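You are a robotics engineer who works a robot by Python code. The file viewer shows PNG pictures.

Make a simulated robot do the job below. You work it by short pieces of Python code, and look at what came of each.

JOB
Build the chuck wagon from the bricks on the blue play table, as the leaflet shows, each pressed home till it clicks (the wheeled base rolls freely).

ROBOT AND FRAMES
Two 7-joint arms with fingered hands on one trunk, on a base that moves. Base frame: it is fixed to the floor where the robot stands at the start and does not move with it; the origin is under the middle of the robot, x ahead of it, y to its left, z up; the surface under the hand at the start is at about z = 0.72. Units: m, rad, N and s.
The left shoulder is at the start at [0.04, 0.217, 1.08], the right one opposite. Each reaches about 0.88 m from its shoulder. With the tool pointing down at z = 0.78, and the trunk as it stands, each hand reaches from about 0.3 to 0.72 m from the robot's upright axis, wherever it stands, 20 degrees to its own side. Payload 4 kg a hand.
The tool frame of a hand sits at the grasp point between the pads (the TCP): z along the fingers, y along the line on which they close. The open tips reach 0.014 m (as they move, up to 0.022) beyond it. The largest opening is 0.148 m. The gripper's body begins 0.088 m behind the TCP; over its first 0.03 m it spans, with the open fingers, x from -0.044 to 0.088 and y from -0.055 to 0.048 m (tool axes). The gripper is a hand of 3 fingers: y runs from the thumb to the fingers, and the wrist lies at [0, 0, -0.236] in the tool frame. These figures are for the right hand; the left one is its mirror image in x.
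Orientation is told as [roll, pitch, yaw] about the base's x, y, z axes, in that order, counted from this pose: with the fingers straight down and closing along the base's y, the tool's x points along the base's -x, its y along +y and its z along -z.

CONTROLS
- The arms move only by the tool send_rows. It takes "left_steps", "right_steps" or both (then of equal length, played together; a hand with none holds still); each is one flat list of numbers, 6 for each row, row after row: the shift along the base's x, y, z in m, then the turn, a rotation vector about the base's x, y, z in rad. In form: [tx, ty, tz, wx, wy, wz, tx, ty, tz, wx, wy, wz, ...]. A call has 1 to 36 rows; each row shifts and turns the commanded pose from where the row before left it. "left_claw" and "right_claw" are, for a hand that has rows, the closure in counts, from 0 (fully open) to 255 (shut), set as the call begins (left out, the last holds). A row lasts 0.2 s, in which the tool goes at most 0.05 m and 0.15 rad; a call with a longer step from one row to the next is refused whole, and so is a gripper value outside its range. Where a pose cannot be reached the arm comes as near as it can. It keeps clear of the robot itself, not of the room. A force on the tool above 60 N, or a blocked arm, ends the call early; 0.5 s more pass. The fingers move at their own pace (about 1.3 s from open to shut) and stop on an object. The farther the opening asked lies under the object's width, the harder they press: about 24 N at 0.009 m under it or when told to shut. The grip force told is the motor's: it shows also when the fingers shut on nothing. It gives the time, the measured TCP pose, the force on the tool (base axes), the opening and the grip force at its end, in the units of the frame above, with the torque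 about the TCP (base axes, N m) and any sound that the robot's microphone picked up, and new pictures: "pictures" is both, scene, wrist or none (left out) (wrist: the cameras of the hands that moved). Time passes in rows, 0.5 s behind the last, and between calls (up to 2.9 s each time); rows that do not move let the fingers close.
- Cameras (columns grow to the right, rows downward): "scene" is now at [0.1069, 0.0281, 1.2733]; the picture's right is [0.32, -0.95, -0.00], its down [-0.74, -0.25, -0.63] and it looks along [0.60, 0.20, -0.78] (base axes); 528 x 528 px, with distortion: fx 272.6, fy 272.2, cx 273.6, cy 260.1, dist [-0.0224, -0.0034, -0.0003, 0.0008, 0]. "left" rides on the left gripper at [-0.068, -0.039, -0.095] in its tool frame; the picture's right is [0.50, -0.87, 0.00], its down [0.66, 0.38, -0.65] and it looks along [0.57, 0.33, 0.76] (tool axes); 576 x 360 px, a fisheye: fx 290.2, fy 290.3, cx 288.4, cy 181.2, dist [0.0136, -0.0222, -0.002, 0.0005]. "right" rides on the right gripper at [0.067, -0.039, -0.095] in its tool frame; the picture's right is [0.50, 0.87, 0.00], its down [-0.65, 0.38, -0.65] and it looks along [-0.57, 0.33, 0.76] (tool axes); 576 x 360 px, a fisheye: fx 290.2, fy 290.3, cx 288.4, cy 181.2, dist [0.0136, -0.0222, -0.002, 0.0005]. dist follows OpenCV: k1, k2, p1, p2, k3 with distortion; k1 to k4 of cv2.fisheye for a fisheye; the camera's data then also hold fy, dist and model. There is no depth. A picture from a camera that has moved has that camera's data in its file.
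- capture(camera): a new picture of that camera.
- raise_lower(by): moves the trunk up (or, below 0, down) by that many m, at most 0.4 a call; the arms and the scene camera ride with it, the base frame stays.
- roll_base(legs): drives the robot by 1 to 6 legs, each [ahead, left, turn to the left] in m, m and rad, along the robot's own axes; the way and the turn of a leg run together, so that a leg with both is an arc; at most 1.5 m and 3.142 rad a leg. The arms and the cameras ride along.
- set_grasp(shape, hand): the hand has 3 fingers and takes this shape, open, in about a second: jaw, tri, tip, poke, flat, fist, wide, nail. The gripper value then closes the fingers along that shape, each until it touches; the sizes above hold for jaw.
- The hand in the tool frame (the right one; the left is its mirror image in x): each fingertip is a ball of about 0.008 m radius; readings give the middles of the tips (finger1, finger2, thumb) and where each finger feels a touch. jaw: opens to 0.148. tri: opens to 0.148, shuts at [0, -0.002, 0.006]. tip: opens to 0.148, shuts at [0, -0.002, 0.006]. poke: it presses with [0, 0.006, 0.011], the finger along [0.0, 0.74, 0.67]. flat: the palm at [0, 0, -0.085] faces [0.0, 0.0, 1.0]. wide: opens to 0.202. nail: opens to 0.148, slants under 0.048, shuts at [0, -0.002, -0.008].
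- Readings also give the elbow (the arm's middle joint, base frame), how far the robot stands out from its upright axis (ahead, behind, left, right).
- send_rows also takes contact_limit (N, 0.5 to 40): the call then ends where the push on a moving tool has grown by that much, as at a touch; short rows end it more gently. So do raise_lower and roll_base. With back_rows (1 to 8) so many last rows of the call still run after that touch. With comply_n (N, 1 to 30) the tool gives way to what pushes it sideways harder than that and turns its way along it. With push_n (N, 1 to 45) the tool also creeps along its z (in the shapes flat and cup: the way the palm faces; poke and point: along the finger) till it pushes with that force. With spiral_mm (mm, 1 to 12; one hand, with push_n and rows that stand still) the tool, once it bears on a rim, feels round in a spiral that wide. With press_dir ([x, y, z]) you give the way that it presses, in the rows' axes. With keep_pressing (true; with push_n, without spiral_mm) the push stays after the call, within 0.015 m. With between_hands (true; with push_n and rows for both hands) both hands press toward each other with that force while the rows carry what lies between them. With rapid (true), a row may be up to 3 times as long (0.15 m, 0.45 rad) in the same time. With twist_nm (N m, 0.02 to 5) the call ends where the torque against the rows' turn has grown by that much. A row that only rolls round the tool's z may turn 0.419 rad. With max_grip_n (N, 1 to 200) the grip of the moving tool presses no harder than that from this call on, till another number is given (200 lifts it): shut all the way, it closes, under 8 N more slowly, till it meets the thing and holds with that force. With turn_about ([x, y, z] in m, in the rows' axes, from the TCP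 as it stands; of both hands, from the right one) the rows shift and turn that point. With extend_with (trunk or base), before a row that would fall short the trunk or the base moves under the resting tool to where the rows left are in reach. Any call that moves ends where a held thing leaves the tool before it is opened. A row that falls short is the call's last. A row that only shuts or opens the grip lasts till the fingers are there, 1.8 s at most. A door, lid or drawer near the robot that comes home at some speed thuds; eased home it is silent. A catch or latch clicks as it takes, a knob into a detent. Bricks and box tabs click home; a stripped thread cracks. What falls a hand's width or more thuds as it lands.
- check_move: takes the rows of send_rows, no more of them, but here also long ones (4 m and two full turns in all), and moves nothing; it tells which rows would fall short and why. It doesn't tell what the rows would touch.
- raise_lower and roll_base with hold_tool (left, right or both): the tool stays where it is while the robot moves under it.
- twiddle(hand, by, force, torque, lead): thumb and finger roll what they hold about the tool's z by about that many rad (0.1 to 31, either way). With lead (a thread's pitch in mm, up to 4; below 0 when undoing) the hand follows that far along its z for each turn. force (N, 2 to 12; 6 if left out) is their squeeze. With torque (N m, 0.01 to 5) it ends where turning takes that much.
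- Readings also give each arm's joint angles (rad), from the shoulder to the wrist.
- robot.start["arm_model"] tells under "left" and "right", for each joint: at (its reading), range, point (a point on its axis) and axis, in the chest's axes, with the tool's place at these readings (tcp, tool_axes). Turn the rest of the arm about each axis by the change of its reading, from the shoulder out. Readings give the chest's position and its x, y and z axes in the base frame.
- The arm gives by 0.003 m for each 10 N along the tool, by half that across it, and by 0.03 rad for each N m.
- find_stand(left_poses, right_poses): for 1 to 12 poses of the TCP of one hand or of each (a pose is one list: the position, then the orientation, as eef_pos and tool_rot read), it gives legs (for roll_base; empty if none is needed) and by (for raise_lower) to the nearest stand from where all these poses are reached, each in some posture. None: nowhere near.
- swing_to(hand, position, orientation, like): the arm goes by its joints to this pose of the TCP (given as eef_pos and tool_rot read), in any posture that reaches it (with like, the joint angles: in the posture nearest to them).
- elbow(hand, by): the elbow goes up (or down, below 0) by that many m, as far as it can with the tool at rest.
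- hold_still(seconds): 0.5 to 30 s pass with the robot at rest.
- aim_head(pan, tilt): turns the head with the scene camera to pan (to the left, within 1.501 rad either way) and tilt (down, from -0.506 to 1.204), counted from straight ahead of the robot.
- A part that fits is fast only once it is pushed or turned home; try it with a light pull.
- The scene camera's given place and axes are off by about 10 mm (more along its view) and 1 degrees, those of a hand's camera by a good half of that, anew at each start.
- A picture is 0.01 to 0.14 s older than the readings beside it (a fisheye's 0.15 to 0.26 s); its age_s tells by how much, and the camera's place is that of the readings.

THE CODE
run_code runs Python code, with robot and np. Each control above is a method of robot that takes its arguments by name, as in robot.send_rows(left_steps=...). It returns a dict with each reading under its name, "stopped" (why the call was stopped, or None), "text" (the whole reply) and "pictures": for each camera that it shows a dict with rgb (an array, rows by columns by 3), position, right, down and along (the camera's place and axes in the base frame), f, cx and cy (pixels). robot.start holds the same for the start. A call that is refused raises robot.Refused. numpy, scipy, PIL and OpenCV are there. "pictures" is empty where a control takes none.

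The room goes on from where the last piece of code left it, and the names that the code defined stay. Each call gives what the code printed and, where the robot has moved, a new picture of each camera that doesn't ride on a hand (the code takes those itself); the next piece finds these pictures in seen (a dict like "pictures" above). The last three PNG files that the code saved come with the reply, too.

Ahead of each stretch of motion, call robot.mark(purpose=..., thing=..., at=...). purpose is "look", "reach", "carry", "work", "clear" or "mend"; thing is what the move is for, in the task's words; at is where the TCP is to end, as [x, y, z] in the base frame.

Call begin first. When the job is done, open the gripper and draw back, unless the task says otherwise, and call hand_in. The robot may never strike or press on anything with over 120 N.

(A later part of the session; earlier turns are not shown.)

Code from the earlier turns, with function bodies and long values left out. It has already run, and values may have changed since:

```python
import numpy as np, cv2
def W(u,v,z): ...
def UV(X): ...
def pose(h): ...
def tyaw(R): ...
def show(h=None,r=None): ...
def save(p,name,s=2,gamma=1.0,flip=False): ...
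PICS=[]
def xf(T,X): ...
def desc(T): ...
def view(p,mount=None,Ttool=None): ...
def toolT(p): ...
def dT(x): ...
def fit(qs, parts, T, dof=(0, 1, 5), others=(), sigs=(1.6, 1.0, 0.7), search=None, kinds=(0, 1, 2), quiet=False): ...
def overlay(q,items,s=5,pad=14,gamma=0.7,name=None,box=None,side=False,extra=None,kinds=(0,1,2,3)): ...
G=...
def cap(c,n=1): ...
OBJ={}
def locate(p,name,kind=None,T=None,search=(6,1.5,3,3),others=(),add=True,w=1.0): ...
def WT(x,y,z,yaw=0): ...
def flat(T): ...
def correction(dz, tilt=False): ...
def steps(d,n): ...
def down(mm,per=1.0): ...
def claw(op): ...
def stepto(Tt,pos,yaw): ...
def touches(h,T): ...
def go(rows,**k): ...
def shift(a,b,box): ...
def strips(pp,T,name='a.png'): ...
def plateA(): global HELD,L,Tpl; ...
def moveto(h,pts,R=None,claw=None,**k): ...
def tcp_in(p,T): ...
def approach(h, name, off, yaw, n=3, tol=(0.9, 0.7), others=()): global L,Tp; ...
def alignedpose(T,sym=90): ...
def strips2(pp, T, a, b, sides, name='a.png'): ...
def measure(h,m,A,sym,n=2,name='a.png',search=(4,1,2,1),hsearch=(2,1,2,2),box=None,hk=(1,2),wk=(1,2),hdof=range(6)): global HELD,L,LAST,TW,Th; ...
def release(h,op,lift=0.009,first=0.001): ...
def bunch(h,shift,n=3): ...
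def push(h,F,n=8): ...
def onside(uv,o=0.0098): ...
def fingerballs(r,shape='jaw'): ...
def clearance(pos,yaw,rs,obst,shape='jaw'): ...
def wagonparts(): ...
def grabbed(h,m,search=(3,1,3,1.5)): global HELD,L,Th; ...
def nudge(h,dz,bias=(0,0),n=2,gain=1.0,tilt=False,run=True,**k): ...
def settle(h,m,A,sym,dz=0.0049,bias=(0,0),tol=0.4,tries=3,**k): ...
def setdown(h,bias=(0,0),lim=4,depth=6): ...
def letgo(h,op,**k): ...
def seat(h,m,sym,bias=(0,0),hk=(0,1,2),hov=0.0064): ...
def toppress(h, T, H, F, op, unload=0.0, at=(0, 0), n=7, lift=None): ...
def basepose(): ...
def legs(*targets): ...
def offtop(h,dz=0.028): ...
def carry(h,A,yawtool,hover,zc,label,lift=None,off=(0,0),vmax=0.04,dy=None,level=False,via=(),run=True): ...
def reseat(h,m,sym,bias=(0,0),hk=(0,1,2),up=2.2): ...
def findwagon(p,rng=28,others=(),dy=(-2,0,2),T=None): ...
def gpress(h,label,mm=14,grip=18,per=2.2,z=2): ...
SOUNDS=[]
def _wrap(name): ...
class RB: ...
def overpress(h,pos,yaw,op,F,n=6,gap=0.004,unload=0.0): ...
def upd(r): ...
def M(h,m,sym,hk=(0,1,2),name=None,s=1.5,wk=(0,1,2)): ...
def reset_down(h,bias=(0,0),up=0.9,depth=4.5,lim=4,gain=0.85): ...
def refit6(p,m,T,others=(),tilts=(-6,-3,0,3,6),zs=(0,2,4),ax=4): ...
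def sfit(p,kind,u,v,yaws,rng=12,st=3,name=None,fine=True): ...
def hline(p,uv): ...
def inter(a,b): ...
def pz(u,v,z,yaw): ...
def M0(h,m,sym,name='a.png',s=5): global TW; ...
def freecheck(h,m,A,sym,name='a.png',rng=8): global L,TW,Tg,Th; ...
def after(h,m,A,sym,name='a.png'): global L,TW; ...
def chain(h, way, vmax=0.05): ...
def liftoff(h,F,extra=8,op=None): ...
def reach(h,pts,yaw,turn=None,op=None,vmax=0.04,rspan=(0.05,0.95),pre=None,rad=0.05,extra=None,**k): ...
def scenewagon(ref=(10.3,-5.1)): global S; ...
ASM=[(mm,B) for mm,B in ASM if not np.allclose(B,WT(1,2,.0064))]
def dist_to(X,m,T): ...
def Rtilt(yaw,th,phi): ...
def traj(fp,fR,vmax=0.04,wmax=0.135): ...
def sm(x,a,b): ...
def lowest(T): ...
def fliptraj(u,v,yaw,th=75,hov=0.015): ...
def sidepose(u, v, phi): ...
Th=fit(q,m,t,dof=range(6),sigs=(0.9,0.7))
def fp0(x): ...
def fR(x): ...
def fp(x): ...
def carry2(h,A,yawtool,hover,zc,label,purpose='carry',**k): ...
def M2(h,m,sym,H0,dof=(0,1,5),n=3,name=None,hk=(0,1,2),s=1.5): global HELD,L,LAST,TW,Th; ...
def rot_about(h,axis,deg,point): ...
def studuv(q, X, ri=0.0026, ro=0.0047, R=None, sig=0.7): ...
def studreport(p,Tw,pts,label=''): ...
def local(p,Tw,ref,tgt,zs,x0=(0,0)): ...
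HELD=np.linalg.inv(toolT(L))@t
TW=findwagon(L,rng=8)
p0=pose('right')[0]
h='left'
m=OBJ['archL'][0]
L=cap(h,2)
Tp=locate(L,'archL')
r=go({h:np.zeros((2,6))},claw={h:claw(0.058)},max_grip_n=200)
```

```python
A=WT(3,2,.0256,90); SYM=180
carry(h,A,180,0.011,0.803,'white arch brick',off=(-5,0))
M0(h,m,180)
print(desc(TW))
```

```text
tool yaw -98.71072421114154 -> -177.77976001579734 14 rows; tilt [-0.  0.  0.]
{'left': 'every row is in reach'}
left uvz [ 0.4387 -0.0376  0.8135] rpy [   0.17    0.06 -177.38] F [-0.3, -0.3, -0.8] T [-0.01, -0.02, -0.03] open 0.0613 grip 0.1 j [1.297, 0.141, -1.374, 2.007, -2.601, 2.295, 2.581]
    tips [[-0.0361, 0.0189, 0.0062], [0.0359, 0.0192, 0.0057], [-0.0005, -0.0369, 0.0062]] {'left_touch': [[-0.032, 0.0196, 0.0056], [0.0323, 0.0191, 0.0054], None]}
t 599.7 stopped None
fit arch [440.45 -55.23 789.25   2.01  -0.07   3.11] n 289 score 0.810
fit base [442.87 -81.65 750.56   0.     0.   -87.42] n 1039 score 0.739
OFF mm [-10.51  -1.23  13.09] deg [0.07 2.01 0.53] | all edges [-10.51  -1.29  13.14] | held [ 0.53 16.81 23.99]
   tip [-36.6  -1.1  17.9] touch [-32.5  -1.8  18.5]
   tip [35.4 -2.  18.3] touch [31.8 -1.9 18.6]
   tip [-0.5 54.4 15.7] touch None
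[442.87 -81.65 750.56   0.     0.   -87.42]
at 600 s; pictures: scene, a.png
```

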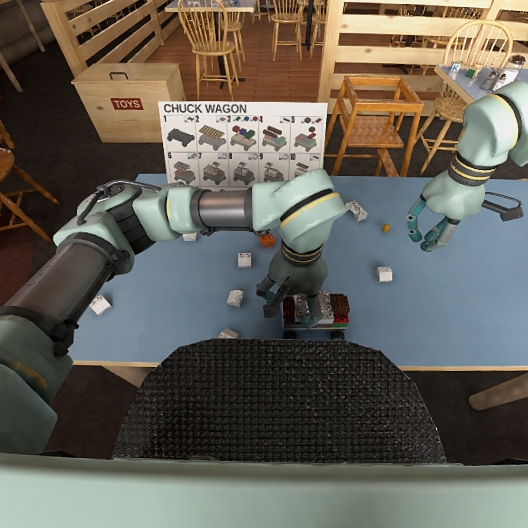

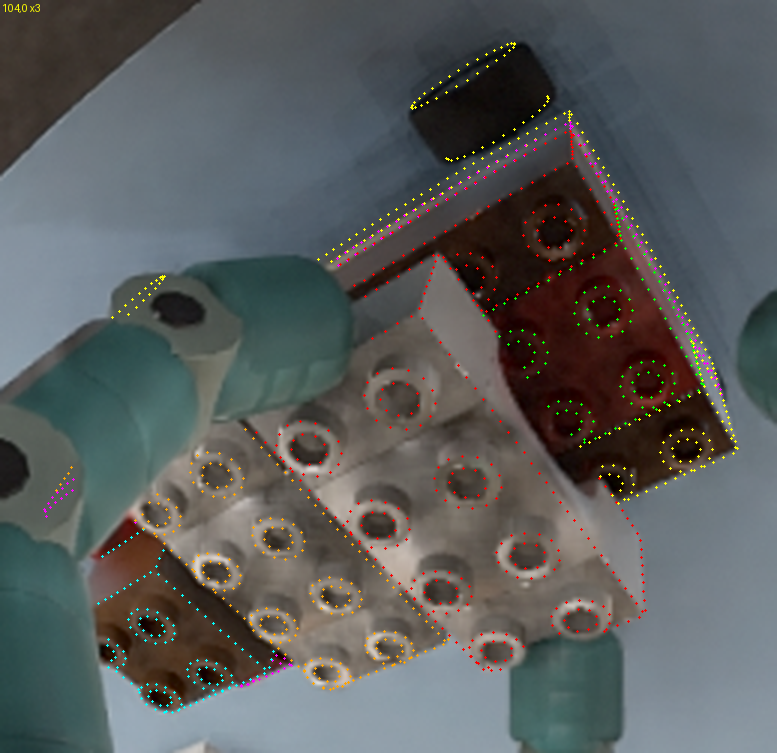

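```python
print(G)
robot.mark(purpose='carry',thing='white arch brick',at=(pose(h)[0]+correction(0.003)[:3]).tolist())
nudge(h,0.0066,bias=(-1.2,0),n=3,tilt=True); M(h,m,180,name='a.png'); touches(h,HELD); print(desc(TW))
```

```text
{'P': 0.016, 'gap': 0.0002, 'hp': 0.0064, 'hb': 0.0192, 'hs': 0.004, 'rs': 0.0047, 'ri': 0.0026, 'lip': 0.0066, 'rr': 0.0078, 'hd': 0.009, 'wx': 0.0485, 'wy0': 0.034, 'wy1': 0.047, 'wz': -0.019, 'wr': 0.012}
fit arch [441.96 -64.59 782.6    0.15   0.2    2.24] n 289 score 0.856
fit base [443.75 -80.28 750.95   0.     0.   -87.36] n 1047 score 0.774
OFF mm [ 0.24 -1.06  6.05] deg [-0.2   0.15 -0.4 ] | all edges [ 0.21 -1.19  6.09] | held [ 0.69 17.71 24.18]
   tip [-36.8  -0.9  19. ] touch [-32.5  -0.9  18.4]
   tip [35.6 -2.1 18.1] touch [31.2 -2.1 18. ]
   tip [-0.7 55.2 16. ] touch None
[443.75 -80.28 750.95   0.     0.   -87.36]
at 602 s; pictures: scene, a.png
```

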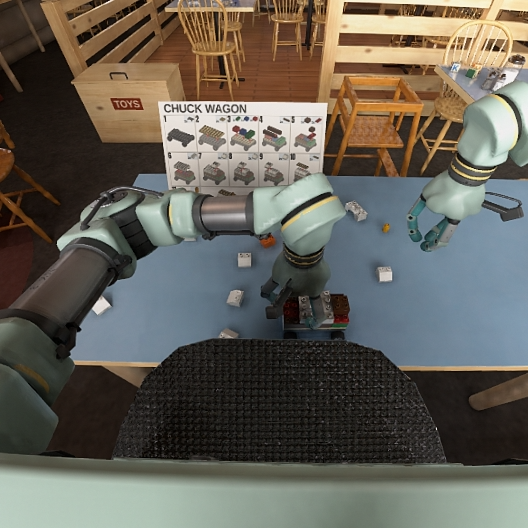

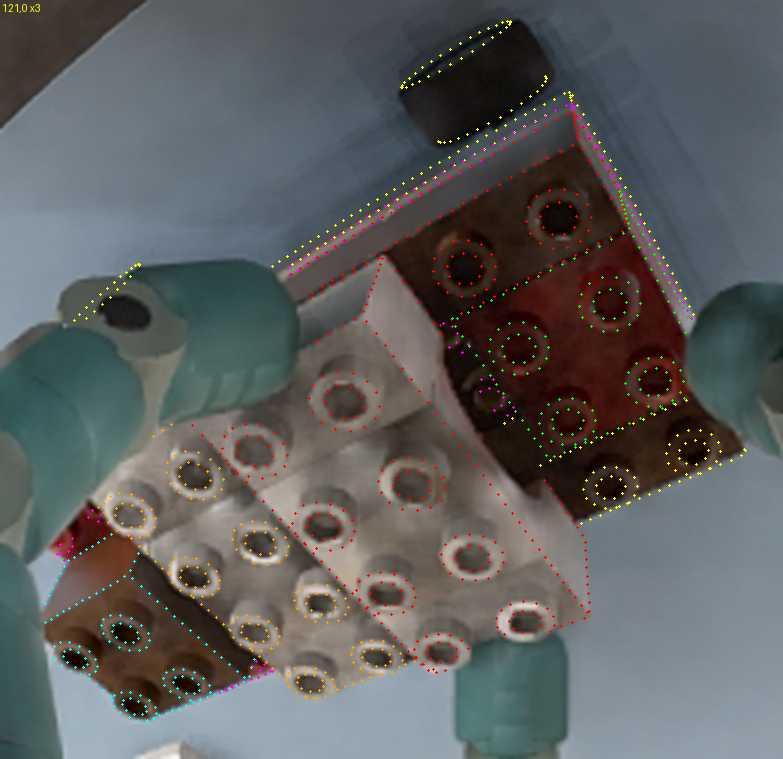

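```python
setdown(h,bias=(0.1,-0.1),depth=6); M(h,m,180,name='a.png'); touches(h,HELD); print(desc(TW))
```

```text
STOPPED stopped in row 9 (left hand): the force on the tool changed by as much as was asked; the commanded pose now lies on the row's line, as far along as the tool got
left uvz [ 0.4411 -0.0448  0.8038] rpy [   1.95   -0.23 -177.66] F [0.3, -0.2, 2.2] T [-0.04, 0.0, -0.03] open 0.0624 grip 0.1 j [1.262, 0.14, -1.368, 1.991, -2.615, 2.257, 2.578]
    tips [[-0.0359, 0.0209, 0.0051], [0.0366, 0.0207, 0.0064], [-0.0005, -0.0369, 0.0062]] {'left_touch': [[-0.0316, 0.021, 0.0063], [0.0329, 0.0207, 0.006], None]}
t 604.0 stopped stopped in row 9 (left hand): the force on the tool changed by as much as was asked; the commanded pose now lies on the row's line, as far along as the tool got
fit arch [443.09 -65.98 780.26  -0.18   0.34   2.59] n 289 score 0.844
fit base [443.83 -81.82 751.66   0.     0.   -87.33] n 1019 score 0.746
OFF mm [ 0.14 -0.    2.99] deg [-0.34 -0.18 -0.08] | all edges [ 0.14 -0.04  3.  ] | held [ 0.44 19.06 23.82]
   tip [-36.4  -1.   18.7] touch [-32.1  -1.2  17.5]
   tip [36.1 -1.3 17.5] touch [32.4 -1.3 17.9]
   tip [-0.7 56.5 15.8] touch None
[443.83 -81.82 751.66   0.     0.   -87.33]
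at 604 s; pictures: scene, a.png
```

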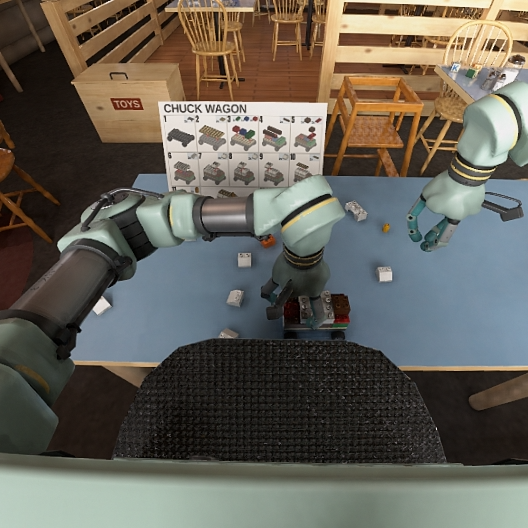

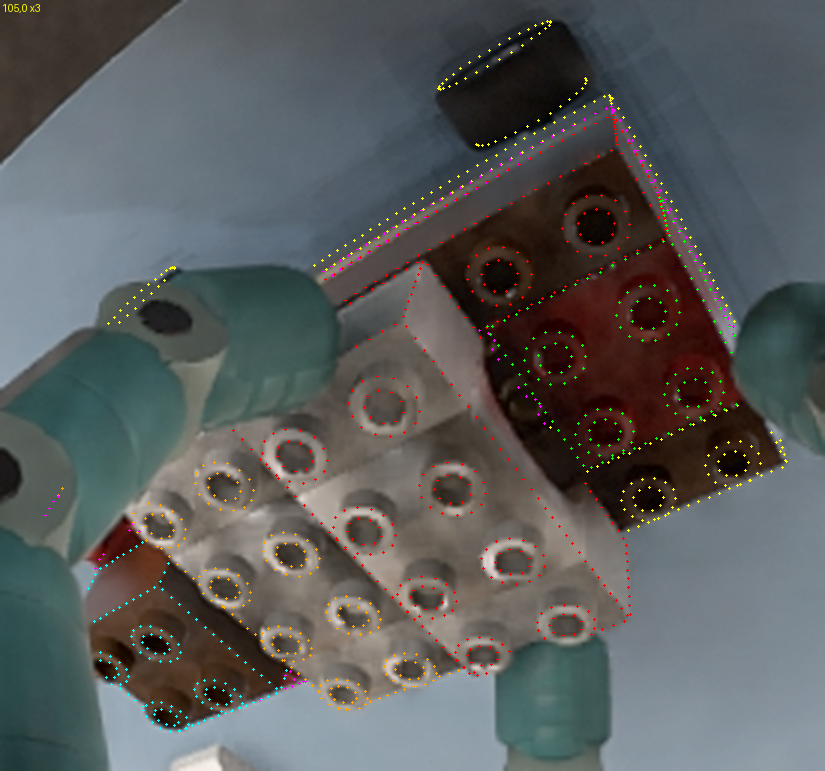

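```python
r=gpress(h,'white arch brick',mm=17,grip=200,per=2.5)
after(h,m,A,180); print(desc(TW))
```

```text
## heard click
left uvz [ 0.4429 -0.046   0.7987] rpy [   3.21    0.06 -177.84] F [-1.3, -1.0, 24.7] T [-0.53, -0.09, 0.0] open 0.0633 grip 0.0 j [1.241, 0.148, -1.367, 1.991, -2.625, 2.231, 2.574]
    tips [[-0.0373, 0.0208, 0.0051], [0.0351, 0.0204, 0.006], [-0.0005, -0.0369, 0.0062]] {'left_touch': [[-0.0331, 0.021, 0.0049], [0.0311, 0.021, 0.0054], None], 'heard': 'click'}
t 605.9 stopped None
HEARD click
fit base [444.59 -83.01 751.5    0.     0.   -87.26] n 1013 score 0.782
   tip [-37.   -0.3  16.3] touch [-32.8  -0.6  16.5]
   tip [35.4 -0.7 15.4] touch [31.4 -1.3 16. ]
   tip [ 0.4 56.8 12. ] touch None
[444.59 -83.01 751.5    0.     0.   -87.26]
at 606 s; pictures: scene, a.png
```

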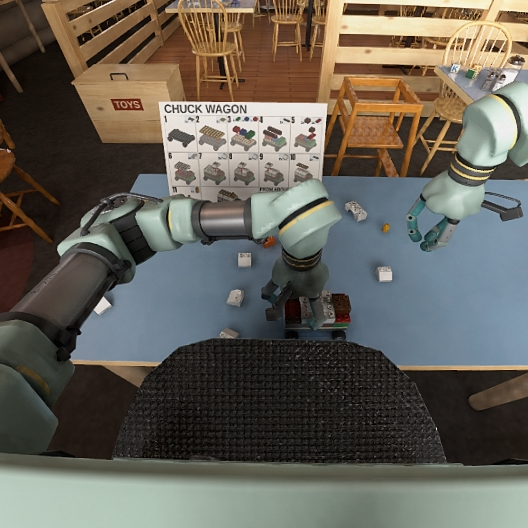

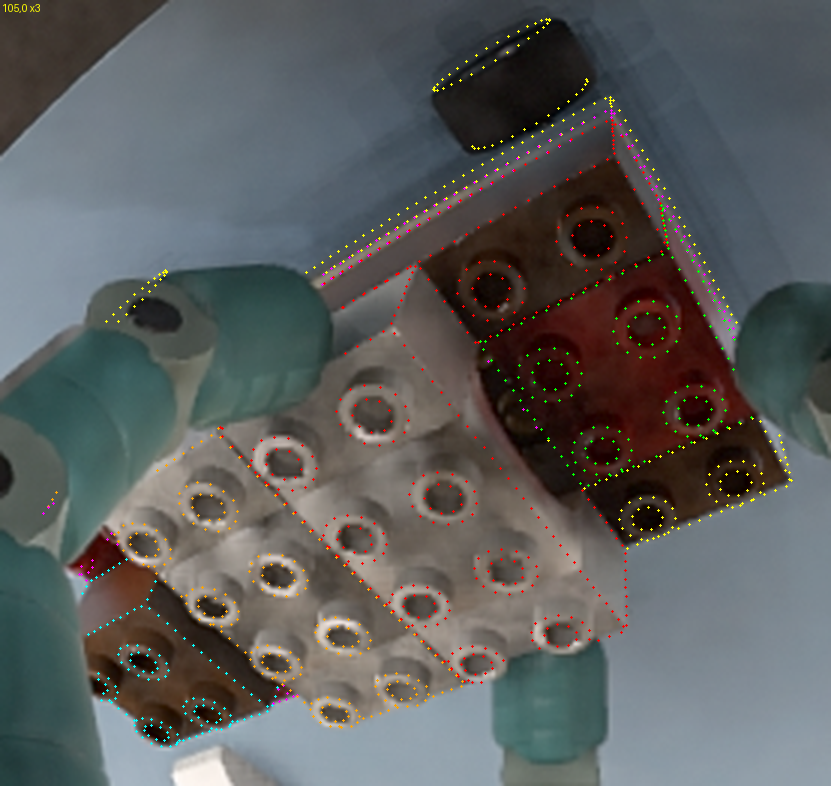

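```python
ASM.append((m,A))
robot.mark(purpose='clear',thing='white arch brick',at=(pose(h)[0]+[0,0,0.05]).tolist())
r=go({h:down(-9.5,5)}); show(h,r)
letgo(h,0.088)
r=go({h:down(-36,13)}); show(h,r)
L=cap(h,2); TW=findwagon(L,rng=20); print(desc(TW)); overlay(view(L),wagonparts(),s=3,name='a.png')
```

```text
left uvz [ 0.4419 -0.0441  0.7993] rpy [   2.52   -0.4  -177.89] F [-0.7, 0.0, 8.8] T [-0.15, -0.07, -0.07] open 0.0633 grip 0.0 j [1.25, 0.147, -1.368, 1.993, -2.62, 2.241, 2.574]
    tips [[-0.0371, 0.0211, 0.0063], [0.0361, 0.0214, 0.0056], [-0.0005, -0.0369, 0.0062]] {'left_touch': [[-0.0315, 0.0204, 0.0057], [0.0313, 0.0208, 0.0059], None]}
t 606.7 stopped None
left uvz [ 0.4418 -0.0436  0.7995] rpy [   2.46   -0.34 -177.72] F [0.1, 0.1, 0.4] T [0.01, -0.01, 0.02] open 0.0866 grip 0.1 j [1.251, 0.147, -1.372, 1.995, -2.618, 2.244, 2.576]
    tips [[-0.0452, 0.0256, 0.006], [0.0453, 0.026, 0.0059], [0.0004, -0.0517, 0.0059]] {}
t 611.3 stopped None
left uvz [ 0.4416 -0.0447  0.8332] rpy [   2.41   -0.4  -177.95] F [0.0, 0.3, 0.6] T [-0.02, -0.01, 0.01] open 0.0867 grip 0.0 j [1.316, 0.136, -1.328, 2.004, -2.567, 2.29, 2.574]
    tips [[-0.0452, 0.0256, 0.006], [0.0453, 0.026, 0.0059], [0.0004, -0.0517, 0.0059]] {}
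t 612.5 stopped None
fit base [444.18 -83.34 752.97   0.     0.   -87.37] n 1597 score 0.750
[444.18 -83.34 752.97   0.     0.   -87.37]
at 612 s; pictures: scene, a.png
```

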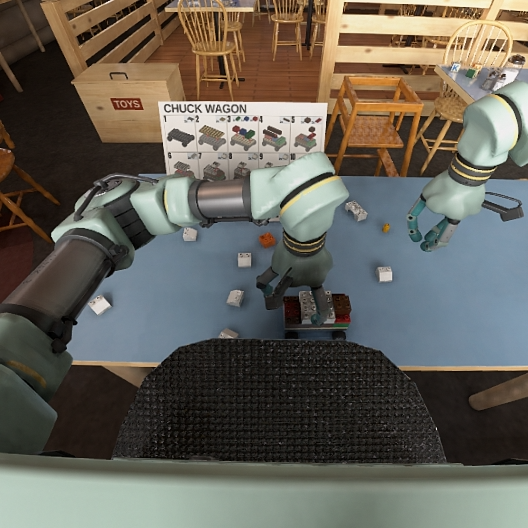

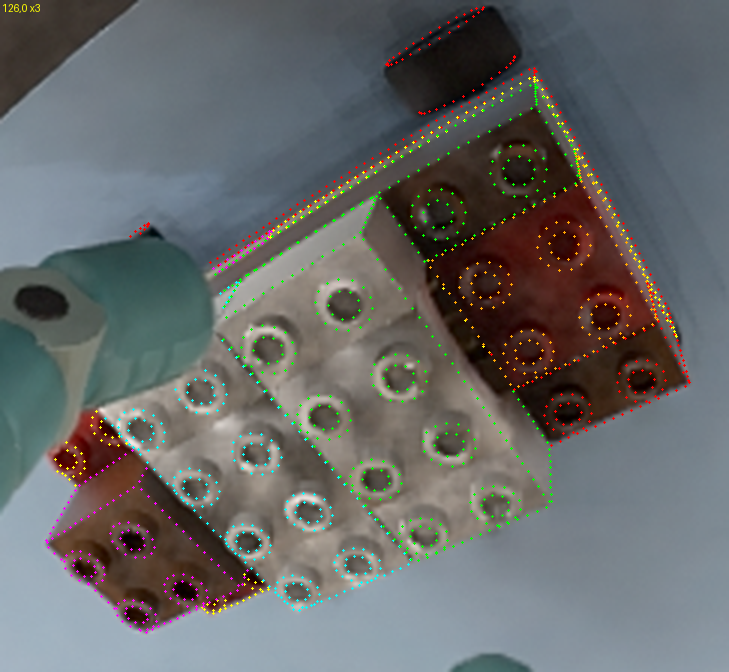

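```python
last=None
for p in PICS:
    s=p['st']; c=p['cam']
    if c=='scene' or c+'_wrist_force' not in s: continue
    F=s[c+'_wrist_force'][2]; tp=np.array(s[c+'_fingertips'])*1000
    key=(c,round(F,1))
    if key==last: continue
    last=key
    if F>10 or tp[:,2].mean()<0: print(p['id'],c,'F',round(F,1),'open',s[c+'_opening'],'tips',tp.round(1).tolist(),'touch',[None if t is None else (np.array(t)*1000).round(1).tolist() for t in (s.get(c+'_touch') or [])],s.get('heard'))
print(SOUNDS)
```

```text
37 left F -0.1 open 0.0369 tips [[-22.1, 13.5, -7.9], [23.3, 13.0, -8.0], [0.1, -25.8, -7.8]] touch [] None
38 left F 2.2 open 0.0366 tips [[-22.1, 13.5, -7.9], [23.3, 13.0, -8.0], [0.2, -26.4, -9.0]] touch [[-19.0, 11.0, 0.5], [19.7, 8.8, 0.2], None] None
60 left F 42.1 open 0.0094 tips [[-8.3, 6.2, 3.7], [5.0, 3.9, 4.2], [0.2, -8.7, 4.4]] touch [[-5.7, 3.4, 10.7], [2.8, 2.6, 8.4], [1.1, -7.1, 11.4]] click
71 left F 42.2 open 0.0111 tips [[-5.0, 6.9, 2.8], [5.3, 4.7, 3.1], [0.6, -4.9, 2.6]] touch [None, None, [2.5, -4.4, 7.2]] click
79 right F 29.1 open 0.0624 tips [[37.0, 20.8, 4.7], [-35.2, 21.3, 4.6], [-0.3, -36.9, 6.3]] touch [[32.7, 21.1, 5.1], [-30.9, 20.3, 4.8], None] click
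86 right F 25.1 open 0.0618 tips [[36.9, 20.5, 5.2], [-35.7, 19.4, 5.1], [-0.3, -36.9, 6.3]] touch [[32.0, 21.1, 4.5], [-31.1, 19.9, 5.2], None] click
102 right F 17.8 open 0.0313 tips [[22.0, 15.0, 4.9], [-10.5, 6.2, 1.0], [-0.4, -20.4, 4.5]] touch [[19.1, 12.8, 8.7], [-3.9, 3.5, 1.6], [2.5, -17.2, 4.9]] click
103 right F 23.8 open 0.0095 tips [[9.0, 4.8, 4.6], [-10.6, 6.2, 5.7], [-0.5, -9.5, 3.8]] touch [[6.0, 4.8, 12.7], None, [-1.9, -11.1, 13.9]] click
118 right F 19.7 open 0.0343 tips [[19.6, 7.1, 2.3], [-20.9, 9.6, 4.8], [0.4, -13.8, 0.7]] touch [[15.7, 7.2, 2.3], [-16.7, 8.2, 4.7], [-0.1, -9.0, 1.0]] click
127 right F 19.4 open 0.0178 tips [[6.6, 8.6, 3.1], [-6.7, 9.7, 2.7], [-0.1, -16.2, 5.5]] touch [[4.2, 6.4, 4.7], [-3.5, 5.7, 3.9], [0.5, -11.5, 6.2]] click
137 left F 25.1 open 0.0167 tips [[-6.6, 9.7, 2.7], [4.4, 9.2, 3.0], [0.1, -15.8, 4.8]] touch [None, None, [-0.2, -13.5, 8.2]] click
138 left F 32.6 open 0.0176 tips [[-5.6, 10.4, 1.7], [4.9, 9.1, 3.5], [0.3, -15.3, 4.0]] touch [None, None, [0.5, -12.6, 8.3]] click
140 left F 23.0 open 0.0075 tips [[-8.2, 5.0, 4.6], [9.3, 5.6, 4.7], [-0.2, -10.7, 4.9]] touch [[-7.9, 3.8, 13.4], [9.9, 1.6, 14.4], None] click
142 left F 34.7 open 0.0055 tips [[-8.6, 5.6, 5.6], [9.3, 5.6, 4.7], [-0.1, -10.7, 5.9]] touch [[-7.7, 3.8, 15.2], [8.9, 1.1, 14.5], [5.4, -13.2, 14.6]] click
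143 left F 31.9 open 0.0209 tips [[-14.9, 7.7, 4.8], [15.3, 8.3, 5.2], [0.1, -17.1, 6.4]] touch [[-13.8, 7.3, 14.3], [14.4, 7.0, 14.2], None] click
147 left F 34.8 open 0.0216 tips [[-16.7, 8.2, 5.2], [15.8, 8.0, 5.2], [0.1, -17.1, 6.4]] touch [[-14.8, 5.3, 14.1], [15.4, 6.7, 14.4], None] click
149 right F 0.2 open 0.0475 tips [[27.1, 14.9, -7.3], [-26.6, 14.6, -9.2], [1.1, -30.9, -7.2]] touch [] None
150 right F -1.2 open 0.0476 tips [[27.1, 14.9, -7.3], [-26.6, 14.6, -9.2], [1.1, -30.9, -7.2]] touch [] None
151 right F 1.0 open 0.0476 tips [[27.1, 14.9, -7.3], [-26.6, 14.6, -9.2], [1.1, -30.9, -7.2]] touch [] None
152 right F 0.1 open 0.0346 tips [[22.8, 11.4, -8.7], [-21.3, 12.1, -8.4], [-0.3, -24.9, -9.3]] touch [[15.9, 12.5, -1.8], [-15.6, 12.9, -2.5], [0.1, -19.2, -6.6]] None
153 right F -0.5 open 0.034 tips [[22.8, 11.4, -8.7], [-21.3, 12.1, -8.4], [0.6, -23.5, -7.4]] touch [[15.9, 13.7, -2.3], [-16.3, 13.2, -1.7], [-0.4, -18.7, -1.9]] None
155 right F -0.4 open 0.0344 tips [[22.8, 11.4, -8.7], [-21.3, 12.1, -8.4], [0.1, -24.1, -9.0]] touch [[15.6, 12.6, -1.8], [-15.9, 13.4, -2.0], [-0.4, -18.9, -1.6]] None
157 right F -0.3 open 0.0344 tips [[22.8, 11.4, -8.7], [-21.3, 12.1, -8.4], [0.1, -24.1, -9.0]] touch [[16.4, 13.3, -2.2], [-16.1, 12.9, -2.3], [-1.5, -18.7, -1.7]] None
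158 right F 0.1 open 0.0343 tips [[22.3, 11.1, -7.6], [-21.6, 11.4, -7.2], [0.1, -24.1, -9.0]] touch [[16.6, 13.2, -2.3], [-16.8, 13.2, -2.2], [1.1, -18.6, -2.7]] None
159 right F 0.8 open 0.0347 tips [[22.4, 11.9, -8.5], [-22.0, 11.6, -7.6], [0.1, -24.1, -9.0]] touch [[15.2, 12.7, -3.4], [-16.1, 13.2, -1.8], [-2.0, -19.1, -3.0]] None
160 right F 6.5 open 0.0349 tips [[22.4, 11.9, -8.5], [-21.7, 11.8, -8.8], [-0.2, -24.1, -10.3]] touch [[15.8, 12.3, -8.3], [-15.5, 12.4, -2.9], [0.3, -18.0, -4.3]] None
161 right F 15.6 open 0.0344 tips [[20.9, 11.0, -10.5], [-21.5, 10.0, -10.1], [-0.7, -23.6, -11.2]] touch [[15.8, 11.0, -8.9], [-16.8, 10.7, -8.6], [-2.2, -17.3, -5.9]] None
162 right F 0.5 open 0.0482 tips [[26.6, 15.6, -7.7], [-26.5, 15.0, -8.2], [0.1, -31.2, -9.4]] touch [None, [-33.7, 18.8, -6.1], None] None
163 right F 0.4 open 0.0484 tips [[26.6, 15.6, -7.7], [-27.7, 15.1, -8.5], [0.0, -32.4, -8.8]] touch [] None
164 right F 27.3 open 0.0172 tips [[8.0, 5.4, -14.4], [-11.6, 7.4, -10.1], [0.1, -10.8, -13.9]] touch [[9.9, 5.0, -6.2], [-7.2, 6.4, -4.0], [-0.9, -11.2, -5.5]] click
165 right F 0.4 open 0.0249 tips [[17.9, 10.2, -8.3], [-16.6, 10.2, -8.6], [-0.4, -19.6, -7.7]] touch [] None
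178 left F 19.5 open 0.0344 tips [[-21.1, 7.6, 3.1], [19.7, 6.6, 4.0], [0.3, -16.3, 2.2]] touch [[-15.4, 7.9, 3.6], [15.1, 7.0, 3.8], [0.4, -10.2, 1.3]] None
179 left F 27.6 open 0.0361 tips [[-21.5, 6.0, 2.2], [19.5, 5.6, 3.0], [0.3, -14.1, 0.8]] touch [[-15.7, 7.2, 1.9], [15.6, 5.5, 3.1], [-0.8, -10.0, 0.8]] None
185 left F 29.3 open 0.0075 tips [[-7.7, 3.8, 5.5], [8.0, 4.8, 5.0], [0.7, -9.2, 5.5]] touch [[-6.1, 4.0, 12.7], [5.1, 5.9, 14.4], [-2.6, -9.9, 14.4]] click
194 left F 26.2 open 0.0634 tips [[-35.8, 22.4, 6.1], [35.4, 21.8, 6.3], [-0.2, -36.9, 4.9]] touch [[-31.9, 22.3, 6.4], [31.5, 21.3, 6.9], [0.1, -37.0, 12.3]] click
198 right F 0.0 open 0.0249 tips [[17.9, 10.2, -8.3], [-16.6, 10.2, -8.6], [-0.4, -19.6, -7.7]] touch [] None
239 right F 30.2 open 0.0081 tips [[10.0, 4.9, 4.3], [-9.3, 4.7, 6.5], [0.2, -12.4, 5.9]] touch [[7.9, 4.9, 13.5], [-5.6, 5.0, 15.4], [-5.2, -12.4, 14.8]] click
247 left F 24.7 open 0.0633 tips [[-37.3, 20.8, 5.1], [35.1, 20.4, 6.0], [-0.5, -36.9, 6.2]] touch [[-33.1, 21.0, 4.9], [31.1, 21.0, 5.4], None] click
[(370.9, 'click'), (447.2, 'click'), (465.8, 'click'), (470.1, 'pop'), (587.3, 'click'), (605.9, 'click')]
at 612 s; pictures: none, as the robot has not moved
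```

```python
robot.mark(purpose='clear',thing='white arch brick',at=W(0.665,0.25,0.83).tolist())
p0=pose('left')[0]
r=reach('left',[p0+[0,0,0.012],W(0.56,0.12,0.85),W(0.665,0.25,0.83)],185)
robot.mark(purpose='reach',thing='white arch brick',at=W(0.80,-0.25,0.744).tolist())
lg=legs((0.062,-0.02,33)); print(lg)
r=upd(robot.roll_base(legs=lg,hold_tool='right')); print(r['stopped'],basepose()); show('right',r); print(UV(pose('left')[0]))
```

```text
turn 3 rows 12
{'left': 'every row is in reach'}
left uvz [0.6662 0.2492 0.8301] rpy [  -0.17    0.17 -174.86] F [0.0, 0.0, 1.0] T [0.0, 0.01, 0.01] open 0.0867 grip 0.1 j [1.456, 0.62, -1.398, 1.326, -2.367, 2.016, 1.674]
    tips [[-0.0452, 0.0256, 0.006], [0.0453, 0.026, 0.0059], [0.0004, -0.0517, 0.0059]] {}
t 616.2 stopped None
[[-0.021752122425865425, -0.00510891955004837, 0.5607767239493009]]
None [ 0.0572 -0.0187 32.669 ]
right uvz [ 0.5609 -0.3005  0.8695] rpy [ 0.06  0.   26.14] F [-0.4, -0.1, -0.3] T [-0.02, -0.01, 0.0] open 0.0086 grip 0.0 j [1.393, 1.773, -1.332, 2.14, -2.147, 1.958, 1.417]
    tips [[0.0113, 0.0061, 0.0056], [-0.0102, 0.0056, 0.0064], [0.0002, -0.0124, 0.0059]] {}
t 621.5 stopped None
[0.4203 0.5114 0.8297]
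at 621 s; pictures: scene
```

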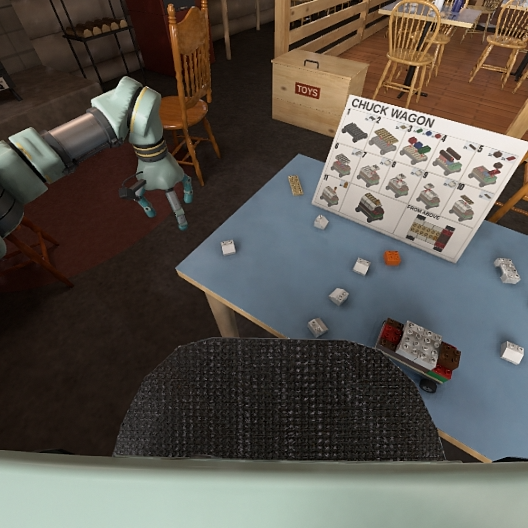

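```python
h='right'; m,T0=OBJ['archR']; tgt=xf(T0,np.array([0,-21.3,64])*1e-3); print(UV(tgt))
r=reach(h,[W(0.72,-0.265,0.84),tgt],26.3,op=0.092)
L=cap(h,2); Tp=locate(L,'archR',search=(12,2,4,4)); overlay(view(L),[(m,Tp)],s=3,name='a.png'); print(tcp_in(L,Tp)); save(L,'b.png')
```

```text
[ 0.8006 -0.2503  0.7837]
turn 0 rows 9
{'right': 'every row is in reach'}
right uvz [ 0.7999 -0.2505  0.7844] rpy [ 0.06 -0.06 26.14] F [0.0, 0.3, -0.3] T [0.01, 0.0, -0.03] open 0.0927 grip 0.1 j [1.302, 1.121, -1.311, 1.014, -2.26, 1.841, 0.986]
    tips [[0.0467, 0.026, 0.0061], [-0.0474, 0.0277, 0.0061], [-0.0003, -0.0543, 0.0062]] {}
t 624.5 stopped None
249 archR [ 794.62 -231.32  720.54    0.      0.     26.55] (np.float64(0.87), 334)
[ -4.4056 -19.6626  63.3114]
at 624 s; pictures: scene, a.png, b.png
```

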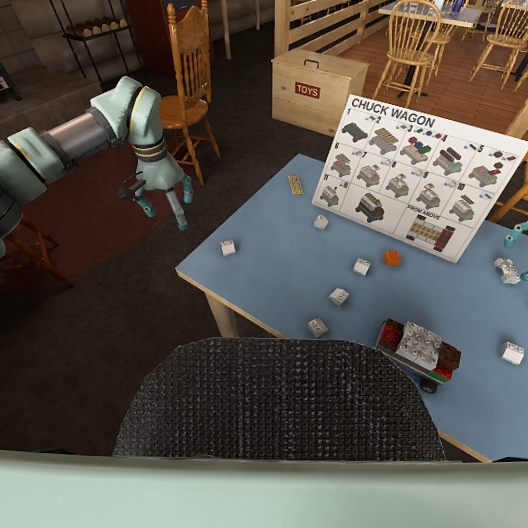

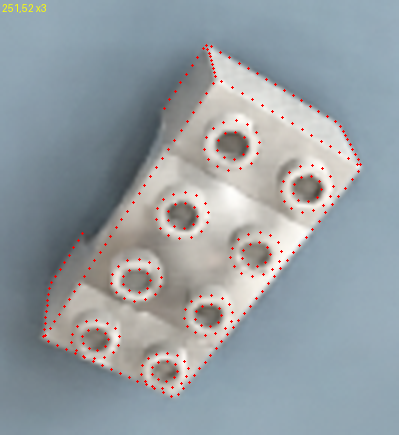

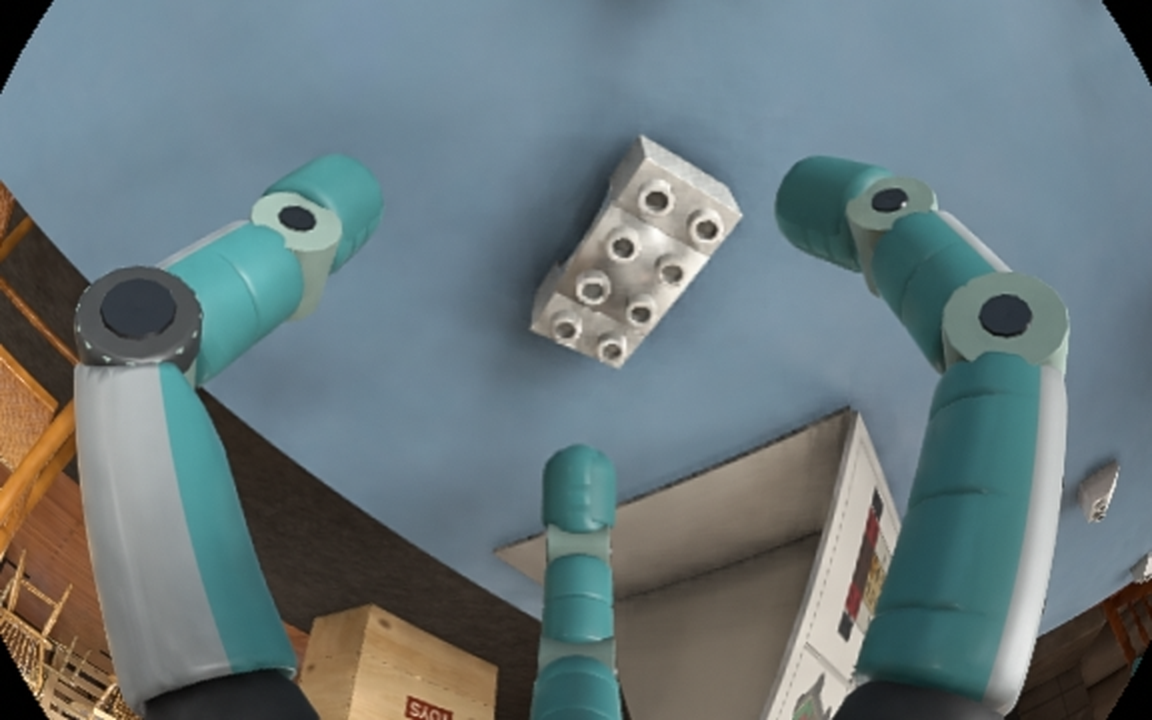

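```python
approach('right','archR',(0,-21.3,24),26.6)
e=tcp_in(L,Tp)-np.array([0,-21.3,24])
if np.abs(e).max()<1.2:
    r=go({h:np.zeros((2,6))},claw={h:claw(0.058)},max_grip_n=200); show(h,r)
    grabbed(h,m); overlay(view(L),[(m,Th)],s=3,name='a.png')
```

```text
fit arch [ 794.5  -231.47  719.35    0.      0.     26.55] n 332 score 0.858
  err [0.94 1.01 1.43]
fit arch [ 794.09 -231.51  719.      0.      0.     26.57] n 332 score 0.845
  err [1.08 0.8  0.58]
right uvz [ 0.8044 -0.2491  0.7444] rpy [ 0.11  0.06 26.71] F [-0.9, 0.5, 0.6] T [-0.02, 0.02, 0.01] open 0.0927 grip 0.1 j [1.222, 1.072, -1.288, 0.927, -2.222, 1.742, 0.979]
    tips [[0.0467, 0.026, 0.0061], [-0.0474, 0.0277, 0.0061], [-0.0003, -0.0543, 0.0062]] {}
t 626.2 stopped None
right uvz [ 0.8044 -0.251   0.7445] rpy [ 0.11 -0.06 26.6 ] F [0.9, -1.5, 1.6] T [0.01, 0.03, 0.07] open 0.0622 grip 0.1 j [1.223, 1.073, -1.288, 0.925, -2.222, 1.744, 0.976]
    tips [[0.0378, 0.0221, 0.0067], [-0.0372, 0.0218, 0.0068], [0.0001, -0.0371, 0.0056]] {'right_touch': [[0.0316, 0.0224, 0.0075], [-0.0303, 0.0223, 0.0069], None]}
t 628.1 stopped None
fit arch [ 798.45 -238.08  722.32  -13.03   -0.07   27.04] n 281 score 0.937
held [-0.2953 13.9127 22.912 ]
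   tip [-38.    4.6  17.8] touch [-31.8   5.   17. ]
   tip [37.   3.8 17.4] touch [30.1  4.3 17.4]
   tip [ -0.8 -53.6   5.3] touch None
at 628 s; pictures: scene, a.png
```

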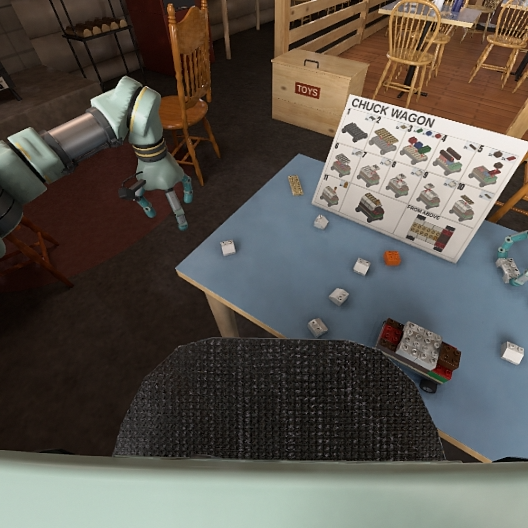

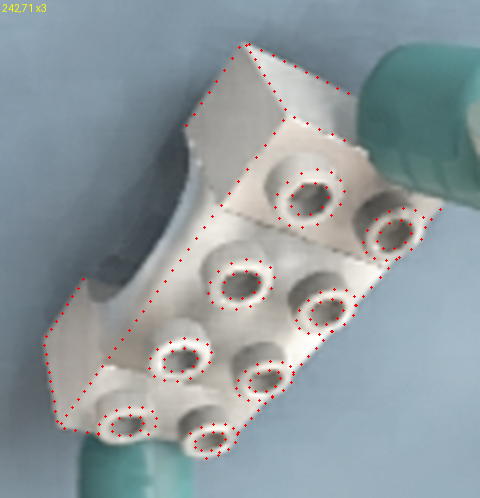

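```python
robot.mark(purpose='mend',thing='white arch brick',at=pose(h)[0].tolist())
letgo(h,0.083)
L=cap(h,2); t=flat(Th); t[2,3]=0.7193
t=fit(view(L),m,t,search=(6,1,3,1.5),sigs=(1.3,0.8),quiet=True); Tp=fit(view(L),m,t,dof=(0,1,2,5),sigs=(0.9,0.7)); print(tcp_in(L,Tp)); overlay(view(L),[(m,Tp)],s=3,name='a.png')
```

```text
right uvz [ 0.804  -0.2492  0.7435] rpy [ 0.11  0.06 26.71] F [0.0, 0.0, -0.2] T [0.03, 0.01, 0.0] open 0.082 grip 0.0 j [1.22, 1.072, -1.288, 0.923, -2.222, 1.74, 0.977]
    tips [[0.0416, 0.0262, 0.0064], [-0.0408, 0.0274, 0.0062], [0.0004, -0.0489, 0.0064]] {}
t 629.4 stopped None
fit arch [ 799.56 -240.08  719.46    0.      0.     28.51] n 321 score 0.372
[ -0.5411 -10.7664  23.706 ]
at 629 s; pictures: scene, a.png
```

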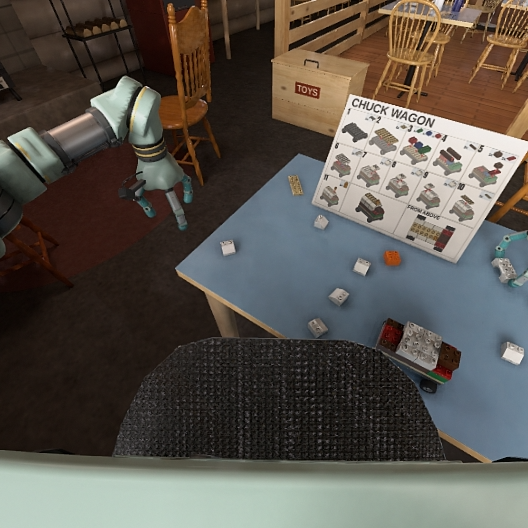

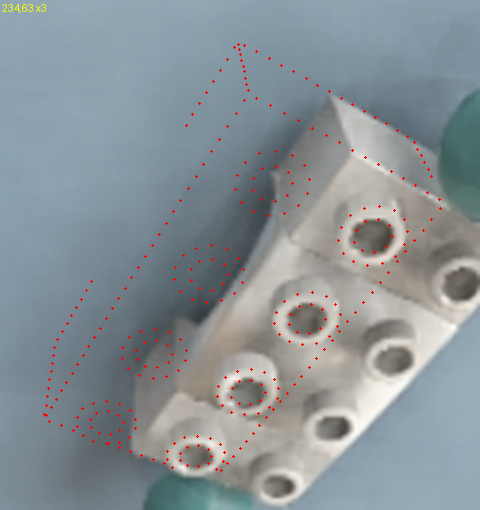

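```python
t=fit(view(L),m,Tp@dT([0,16,0,0,0,0]),search=(4,1,3,1.5),sigs=(1.3,0.8),quiet=True); Tp=fit(view(L),m,t,dof=(0,1,2,5),sigs=(0.9,0.7)); print(tcp_in(L,Tp)); t6=fit(view(L),m,Tp,dof=range(6),sigs=(0.9,0.7)); overlay(view(L),[(m,Tp)],s=3,name='a.png')
```

```text
fit arch [ 791.97 -225.96  719.49    0.      0.     28.55] n 297 score 0.857
[ -0.6279 -26.7906  23.6767]
fit arch [ 791.98 -225.71  719.4     0.5    -0.11   28.5 ] n 298 score 0.857
at 629 s; pictures: a.png
```

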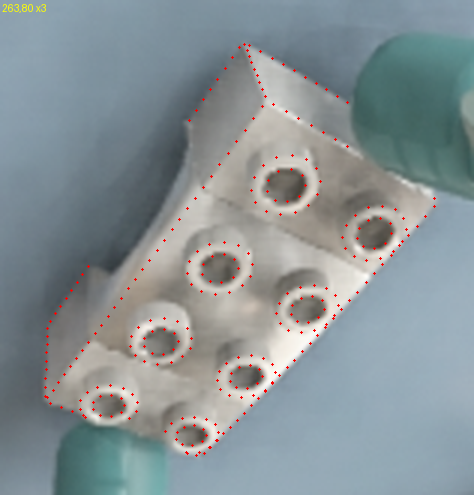

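```python
go({h:steps(stepto(toolT(L),xf(Tp,np.array([0,-22.0,23.7])*1e-3),28.5),2)})
r=go({h:np.zeros((1,6))},claw={h:claw(0.058)},max_grip_n=6); show(h,r)
grabbed(h,m,search=(4,1,3,1.5)); overlay(view(L),[(m,Th)],s=3,name='a.png')
```

```text
right uvz [ 0.8039 -0.245   0.7435] rpy [-0.29  0.23 28.66] F [-0.3, 0.2, 0.2] T [0.01, 0.02, -0.01] open 0.0644 grip 6.0 j [1.223, 1.07, -1.295, 0.944, -2.227, 1.74, 0.965]
    tips [[0.0379, 0.018, 0.0057], [-0.0369, 0.0181, 0.0058], [0.0003, -0.0357, 0.0053]] {'right_touch': [[0.0323, 0.0179, 0.006], [-0.0318, 0.018, 0.0057], None]}
t 635.4 stopped None
fit arch [ 795.48 -230.77  720.22   -1.19    0.21   29.32] n 293 score 0.887
held [-0.1063 17.1263 23.4687]
   tip [-38.    1.   17.8] touch [-32.4   0.9  17.5]
   tip [36.8  0.3 17.6] touch [31.7  0.2 17.7]
   tip [ -1.  -53.1  17.3] touch None
at 636 s; pictures: scene, a.png
```

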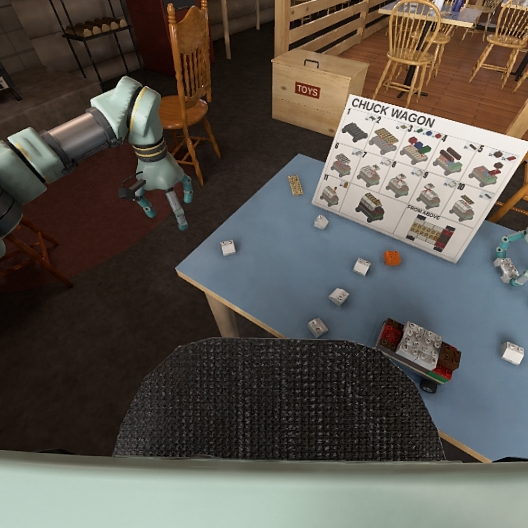

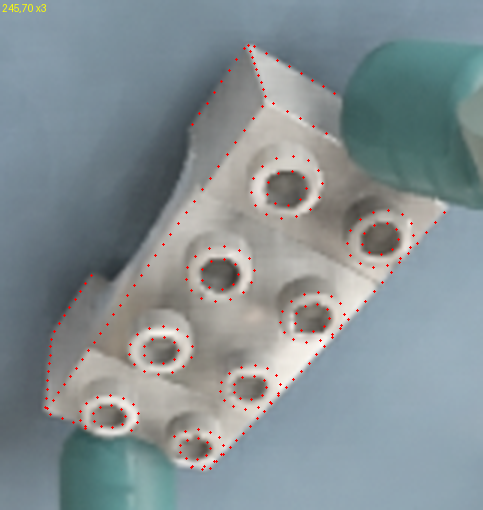

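```python
A=WT(1,2,.0256,90); SYM=180
TW[2,3]=0.7515
carry(h,A,180,0.014,0.818,'white arch brick',off=(-8,0),dy=154,level=True,via=[W(0.55,-0.06,0.842)])
M0(h,m,180,s=8)
print(desc(TW))
```

```text
tool yaw 28.64114894971664 -> 181.95634042707007 24 rows; tilt [-1.2 -0.2 -0. ]
{'right': 'every row is in reach'}
right uvz [ 0.4406 -0.0099  0.8144] rpy [   0.97   -0.06 -178.29] F [-0.7, 0.1, 0.1] T [0.0, 0.0, -0.01] open 0.0643 grip 6.0 j [1.442, 0.862, -1.588, 2.449, -2.328, 1.916, -0.059]
    tips [[0.0379, 0.018, 0.0057], [-0.0369, 0.0181, 0.0058], [0.0003, -0.0357, 0.0053]] {'right_touch': [[0.0319, 0.0173, 0.0055], [-0.0323, 0.0174, 0.0065], None]}
t 643.7 stopped None
fit arch [ 441.6   -26.43  791.01   -0.33    0.35 -177.66] n 290 score 0.927
fit base [443.46 -83.46 751.68   0.     0.   -87.54] n 824 score 0.879
OFF mm [-9.06  0.59 13.73] deg [ 0.35  0.33 -0.12] | all edges [-9.11  0.68 13.8 ] | held [ 0.05 16.4  22.99]
   tip [-38.    1.6  17. ] touch [-32.    0.8  17.3]
   tip [36.8  0.9 17.5] touch [32.2  0.3 16.8]
   tip [ -0.9 -52.5  16.5] touch None
[443.46 -83.46 751.68   0.     0.   -87.54]
at 644 s; pictures: scene, a.png
```

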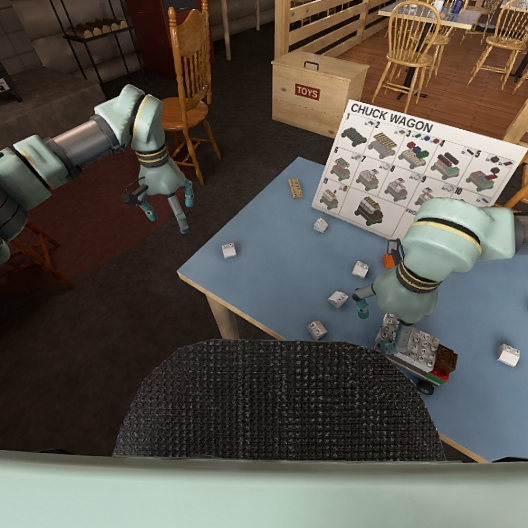

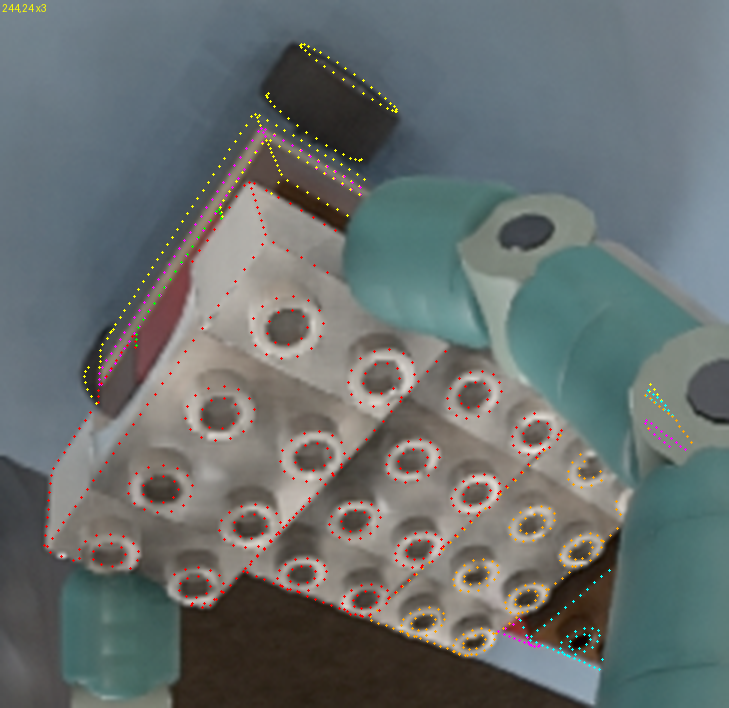

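```python
nudge(h,0.0066,bias=(-1.2,0),n=3); M(h,m,180)
if np.abs(LAST['off'][:2]).max()<1.6:
    setdown(h,bias=(0.1,0),depth=LAST['off'][2]); M(h,m,180,name='a.png'); touches(h,HELD); print(desc(TW))
```

```text
fit arch [ 441.63  -34.49  784.25   -0.27    0.29 -177.16] n 292 score 0.944
fit base [443.5  -83.31 751.31   0.     0.   -87.48] n 889 score 0.891
OFF mm [-0.85  0.28  7.34] deg [0.29 0.27 0.32] | all edges [-0.87  0.34  7.37] | held [ 0.06 16.39 22.93]
STOPPED stopped in row 10 (right hand): the force on the tool changed by as much as was asked; the commanded pose now lies on the row's line, as far along as the tool got
right uvz [ 0.4389 -0.0182  0.8028] rpy [   1.2    -0.23 -178.24] F [-0.4, 0.8, 2.3] T [0.01, -0.05, 0.02] open 0.0643 grip 5.9 j [1.415, 0.887, -1.607, 2.459, -2.356, 1.899, -0.063]
    tips [[0.0379, 0.018, 0.0057], [-0.0369, 0.0181, 0.0058], [0.0003, -0.0357, 0.0053]] {'right_touch': [[0.032, 0.0185, 0.0057], [-0.0307, 0.0188, 0.0068], None]}
t 651.6 stopped stopped in row 10 (right hand): the force on the tool changed by as much as was asked; the commanded pose now lies on the row's line, as far along as the tool got
fit arch [ 441.01  -34.96  780.53    0.42    0.24 -177.27] n 291 score 0.922
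fit base [443.21 -82.73 751.8    0.     0.   -87.46] n 866 score 0.865
OFF mm [ 0.17 -0.09  3.13] deg [ 0.24 -0.42  0.19] | all edges [0.13 0.21 3.27] | held [ 0.07 16.51 22.76]
   tip [-37.9   2.   16.8] touch [-32.    2.4  16.8]
   tip [36.9  0.7 17.3] touch [30.7  1.6 16.2]
   tip [ -1.3 -52.4  16.8] touch None
[443.21 -82.73 751.8    0.     0.   -87.46]
at 652 s; pictures: scene, a.png
```

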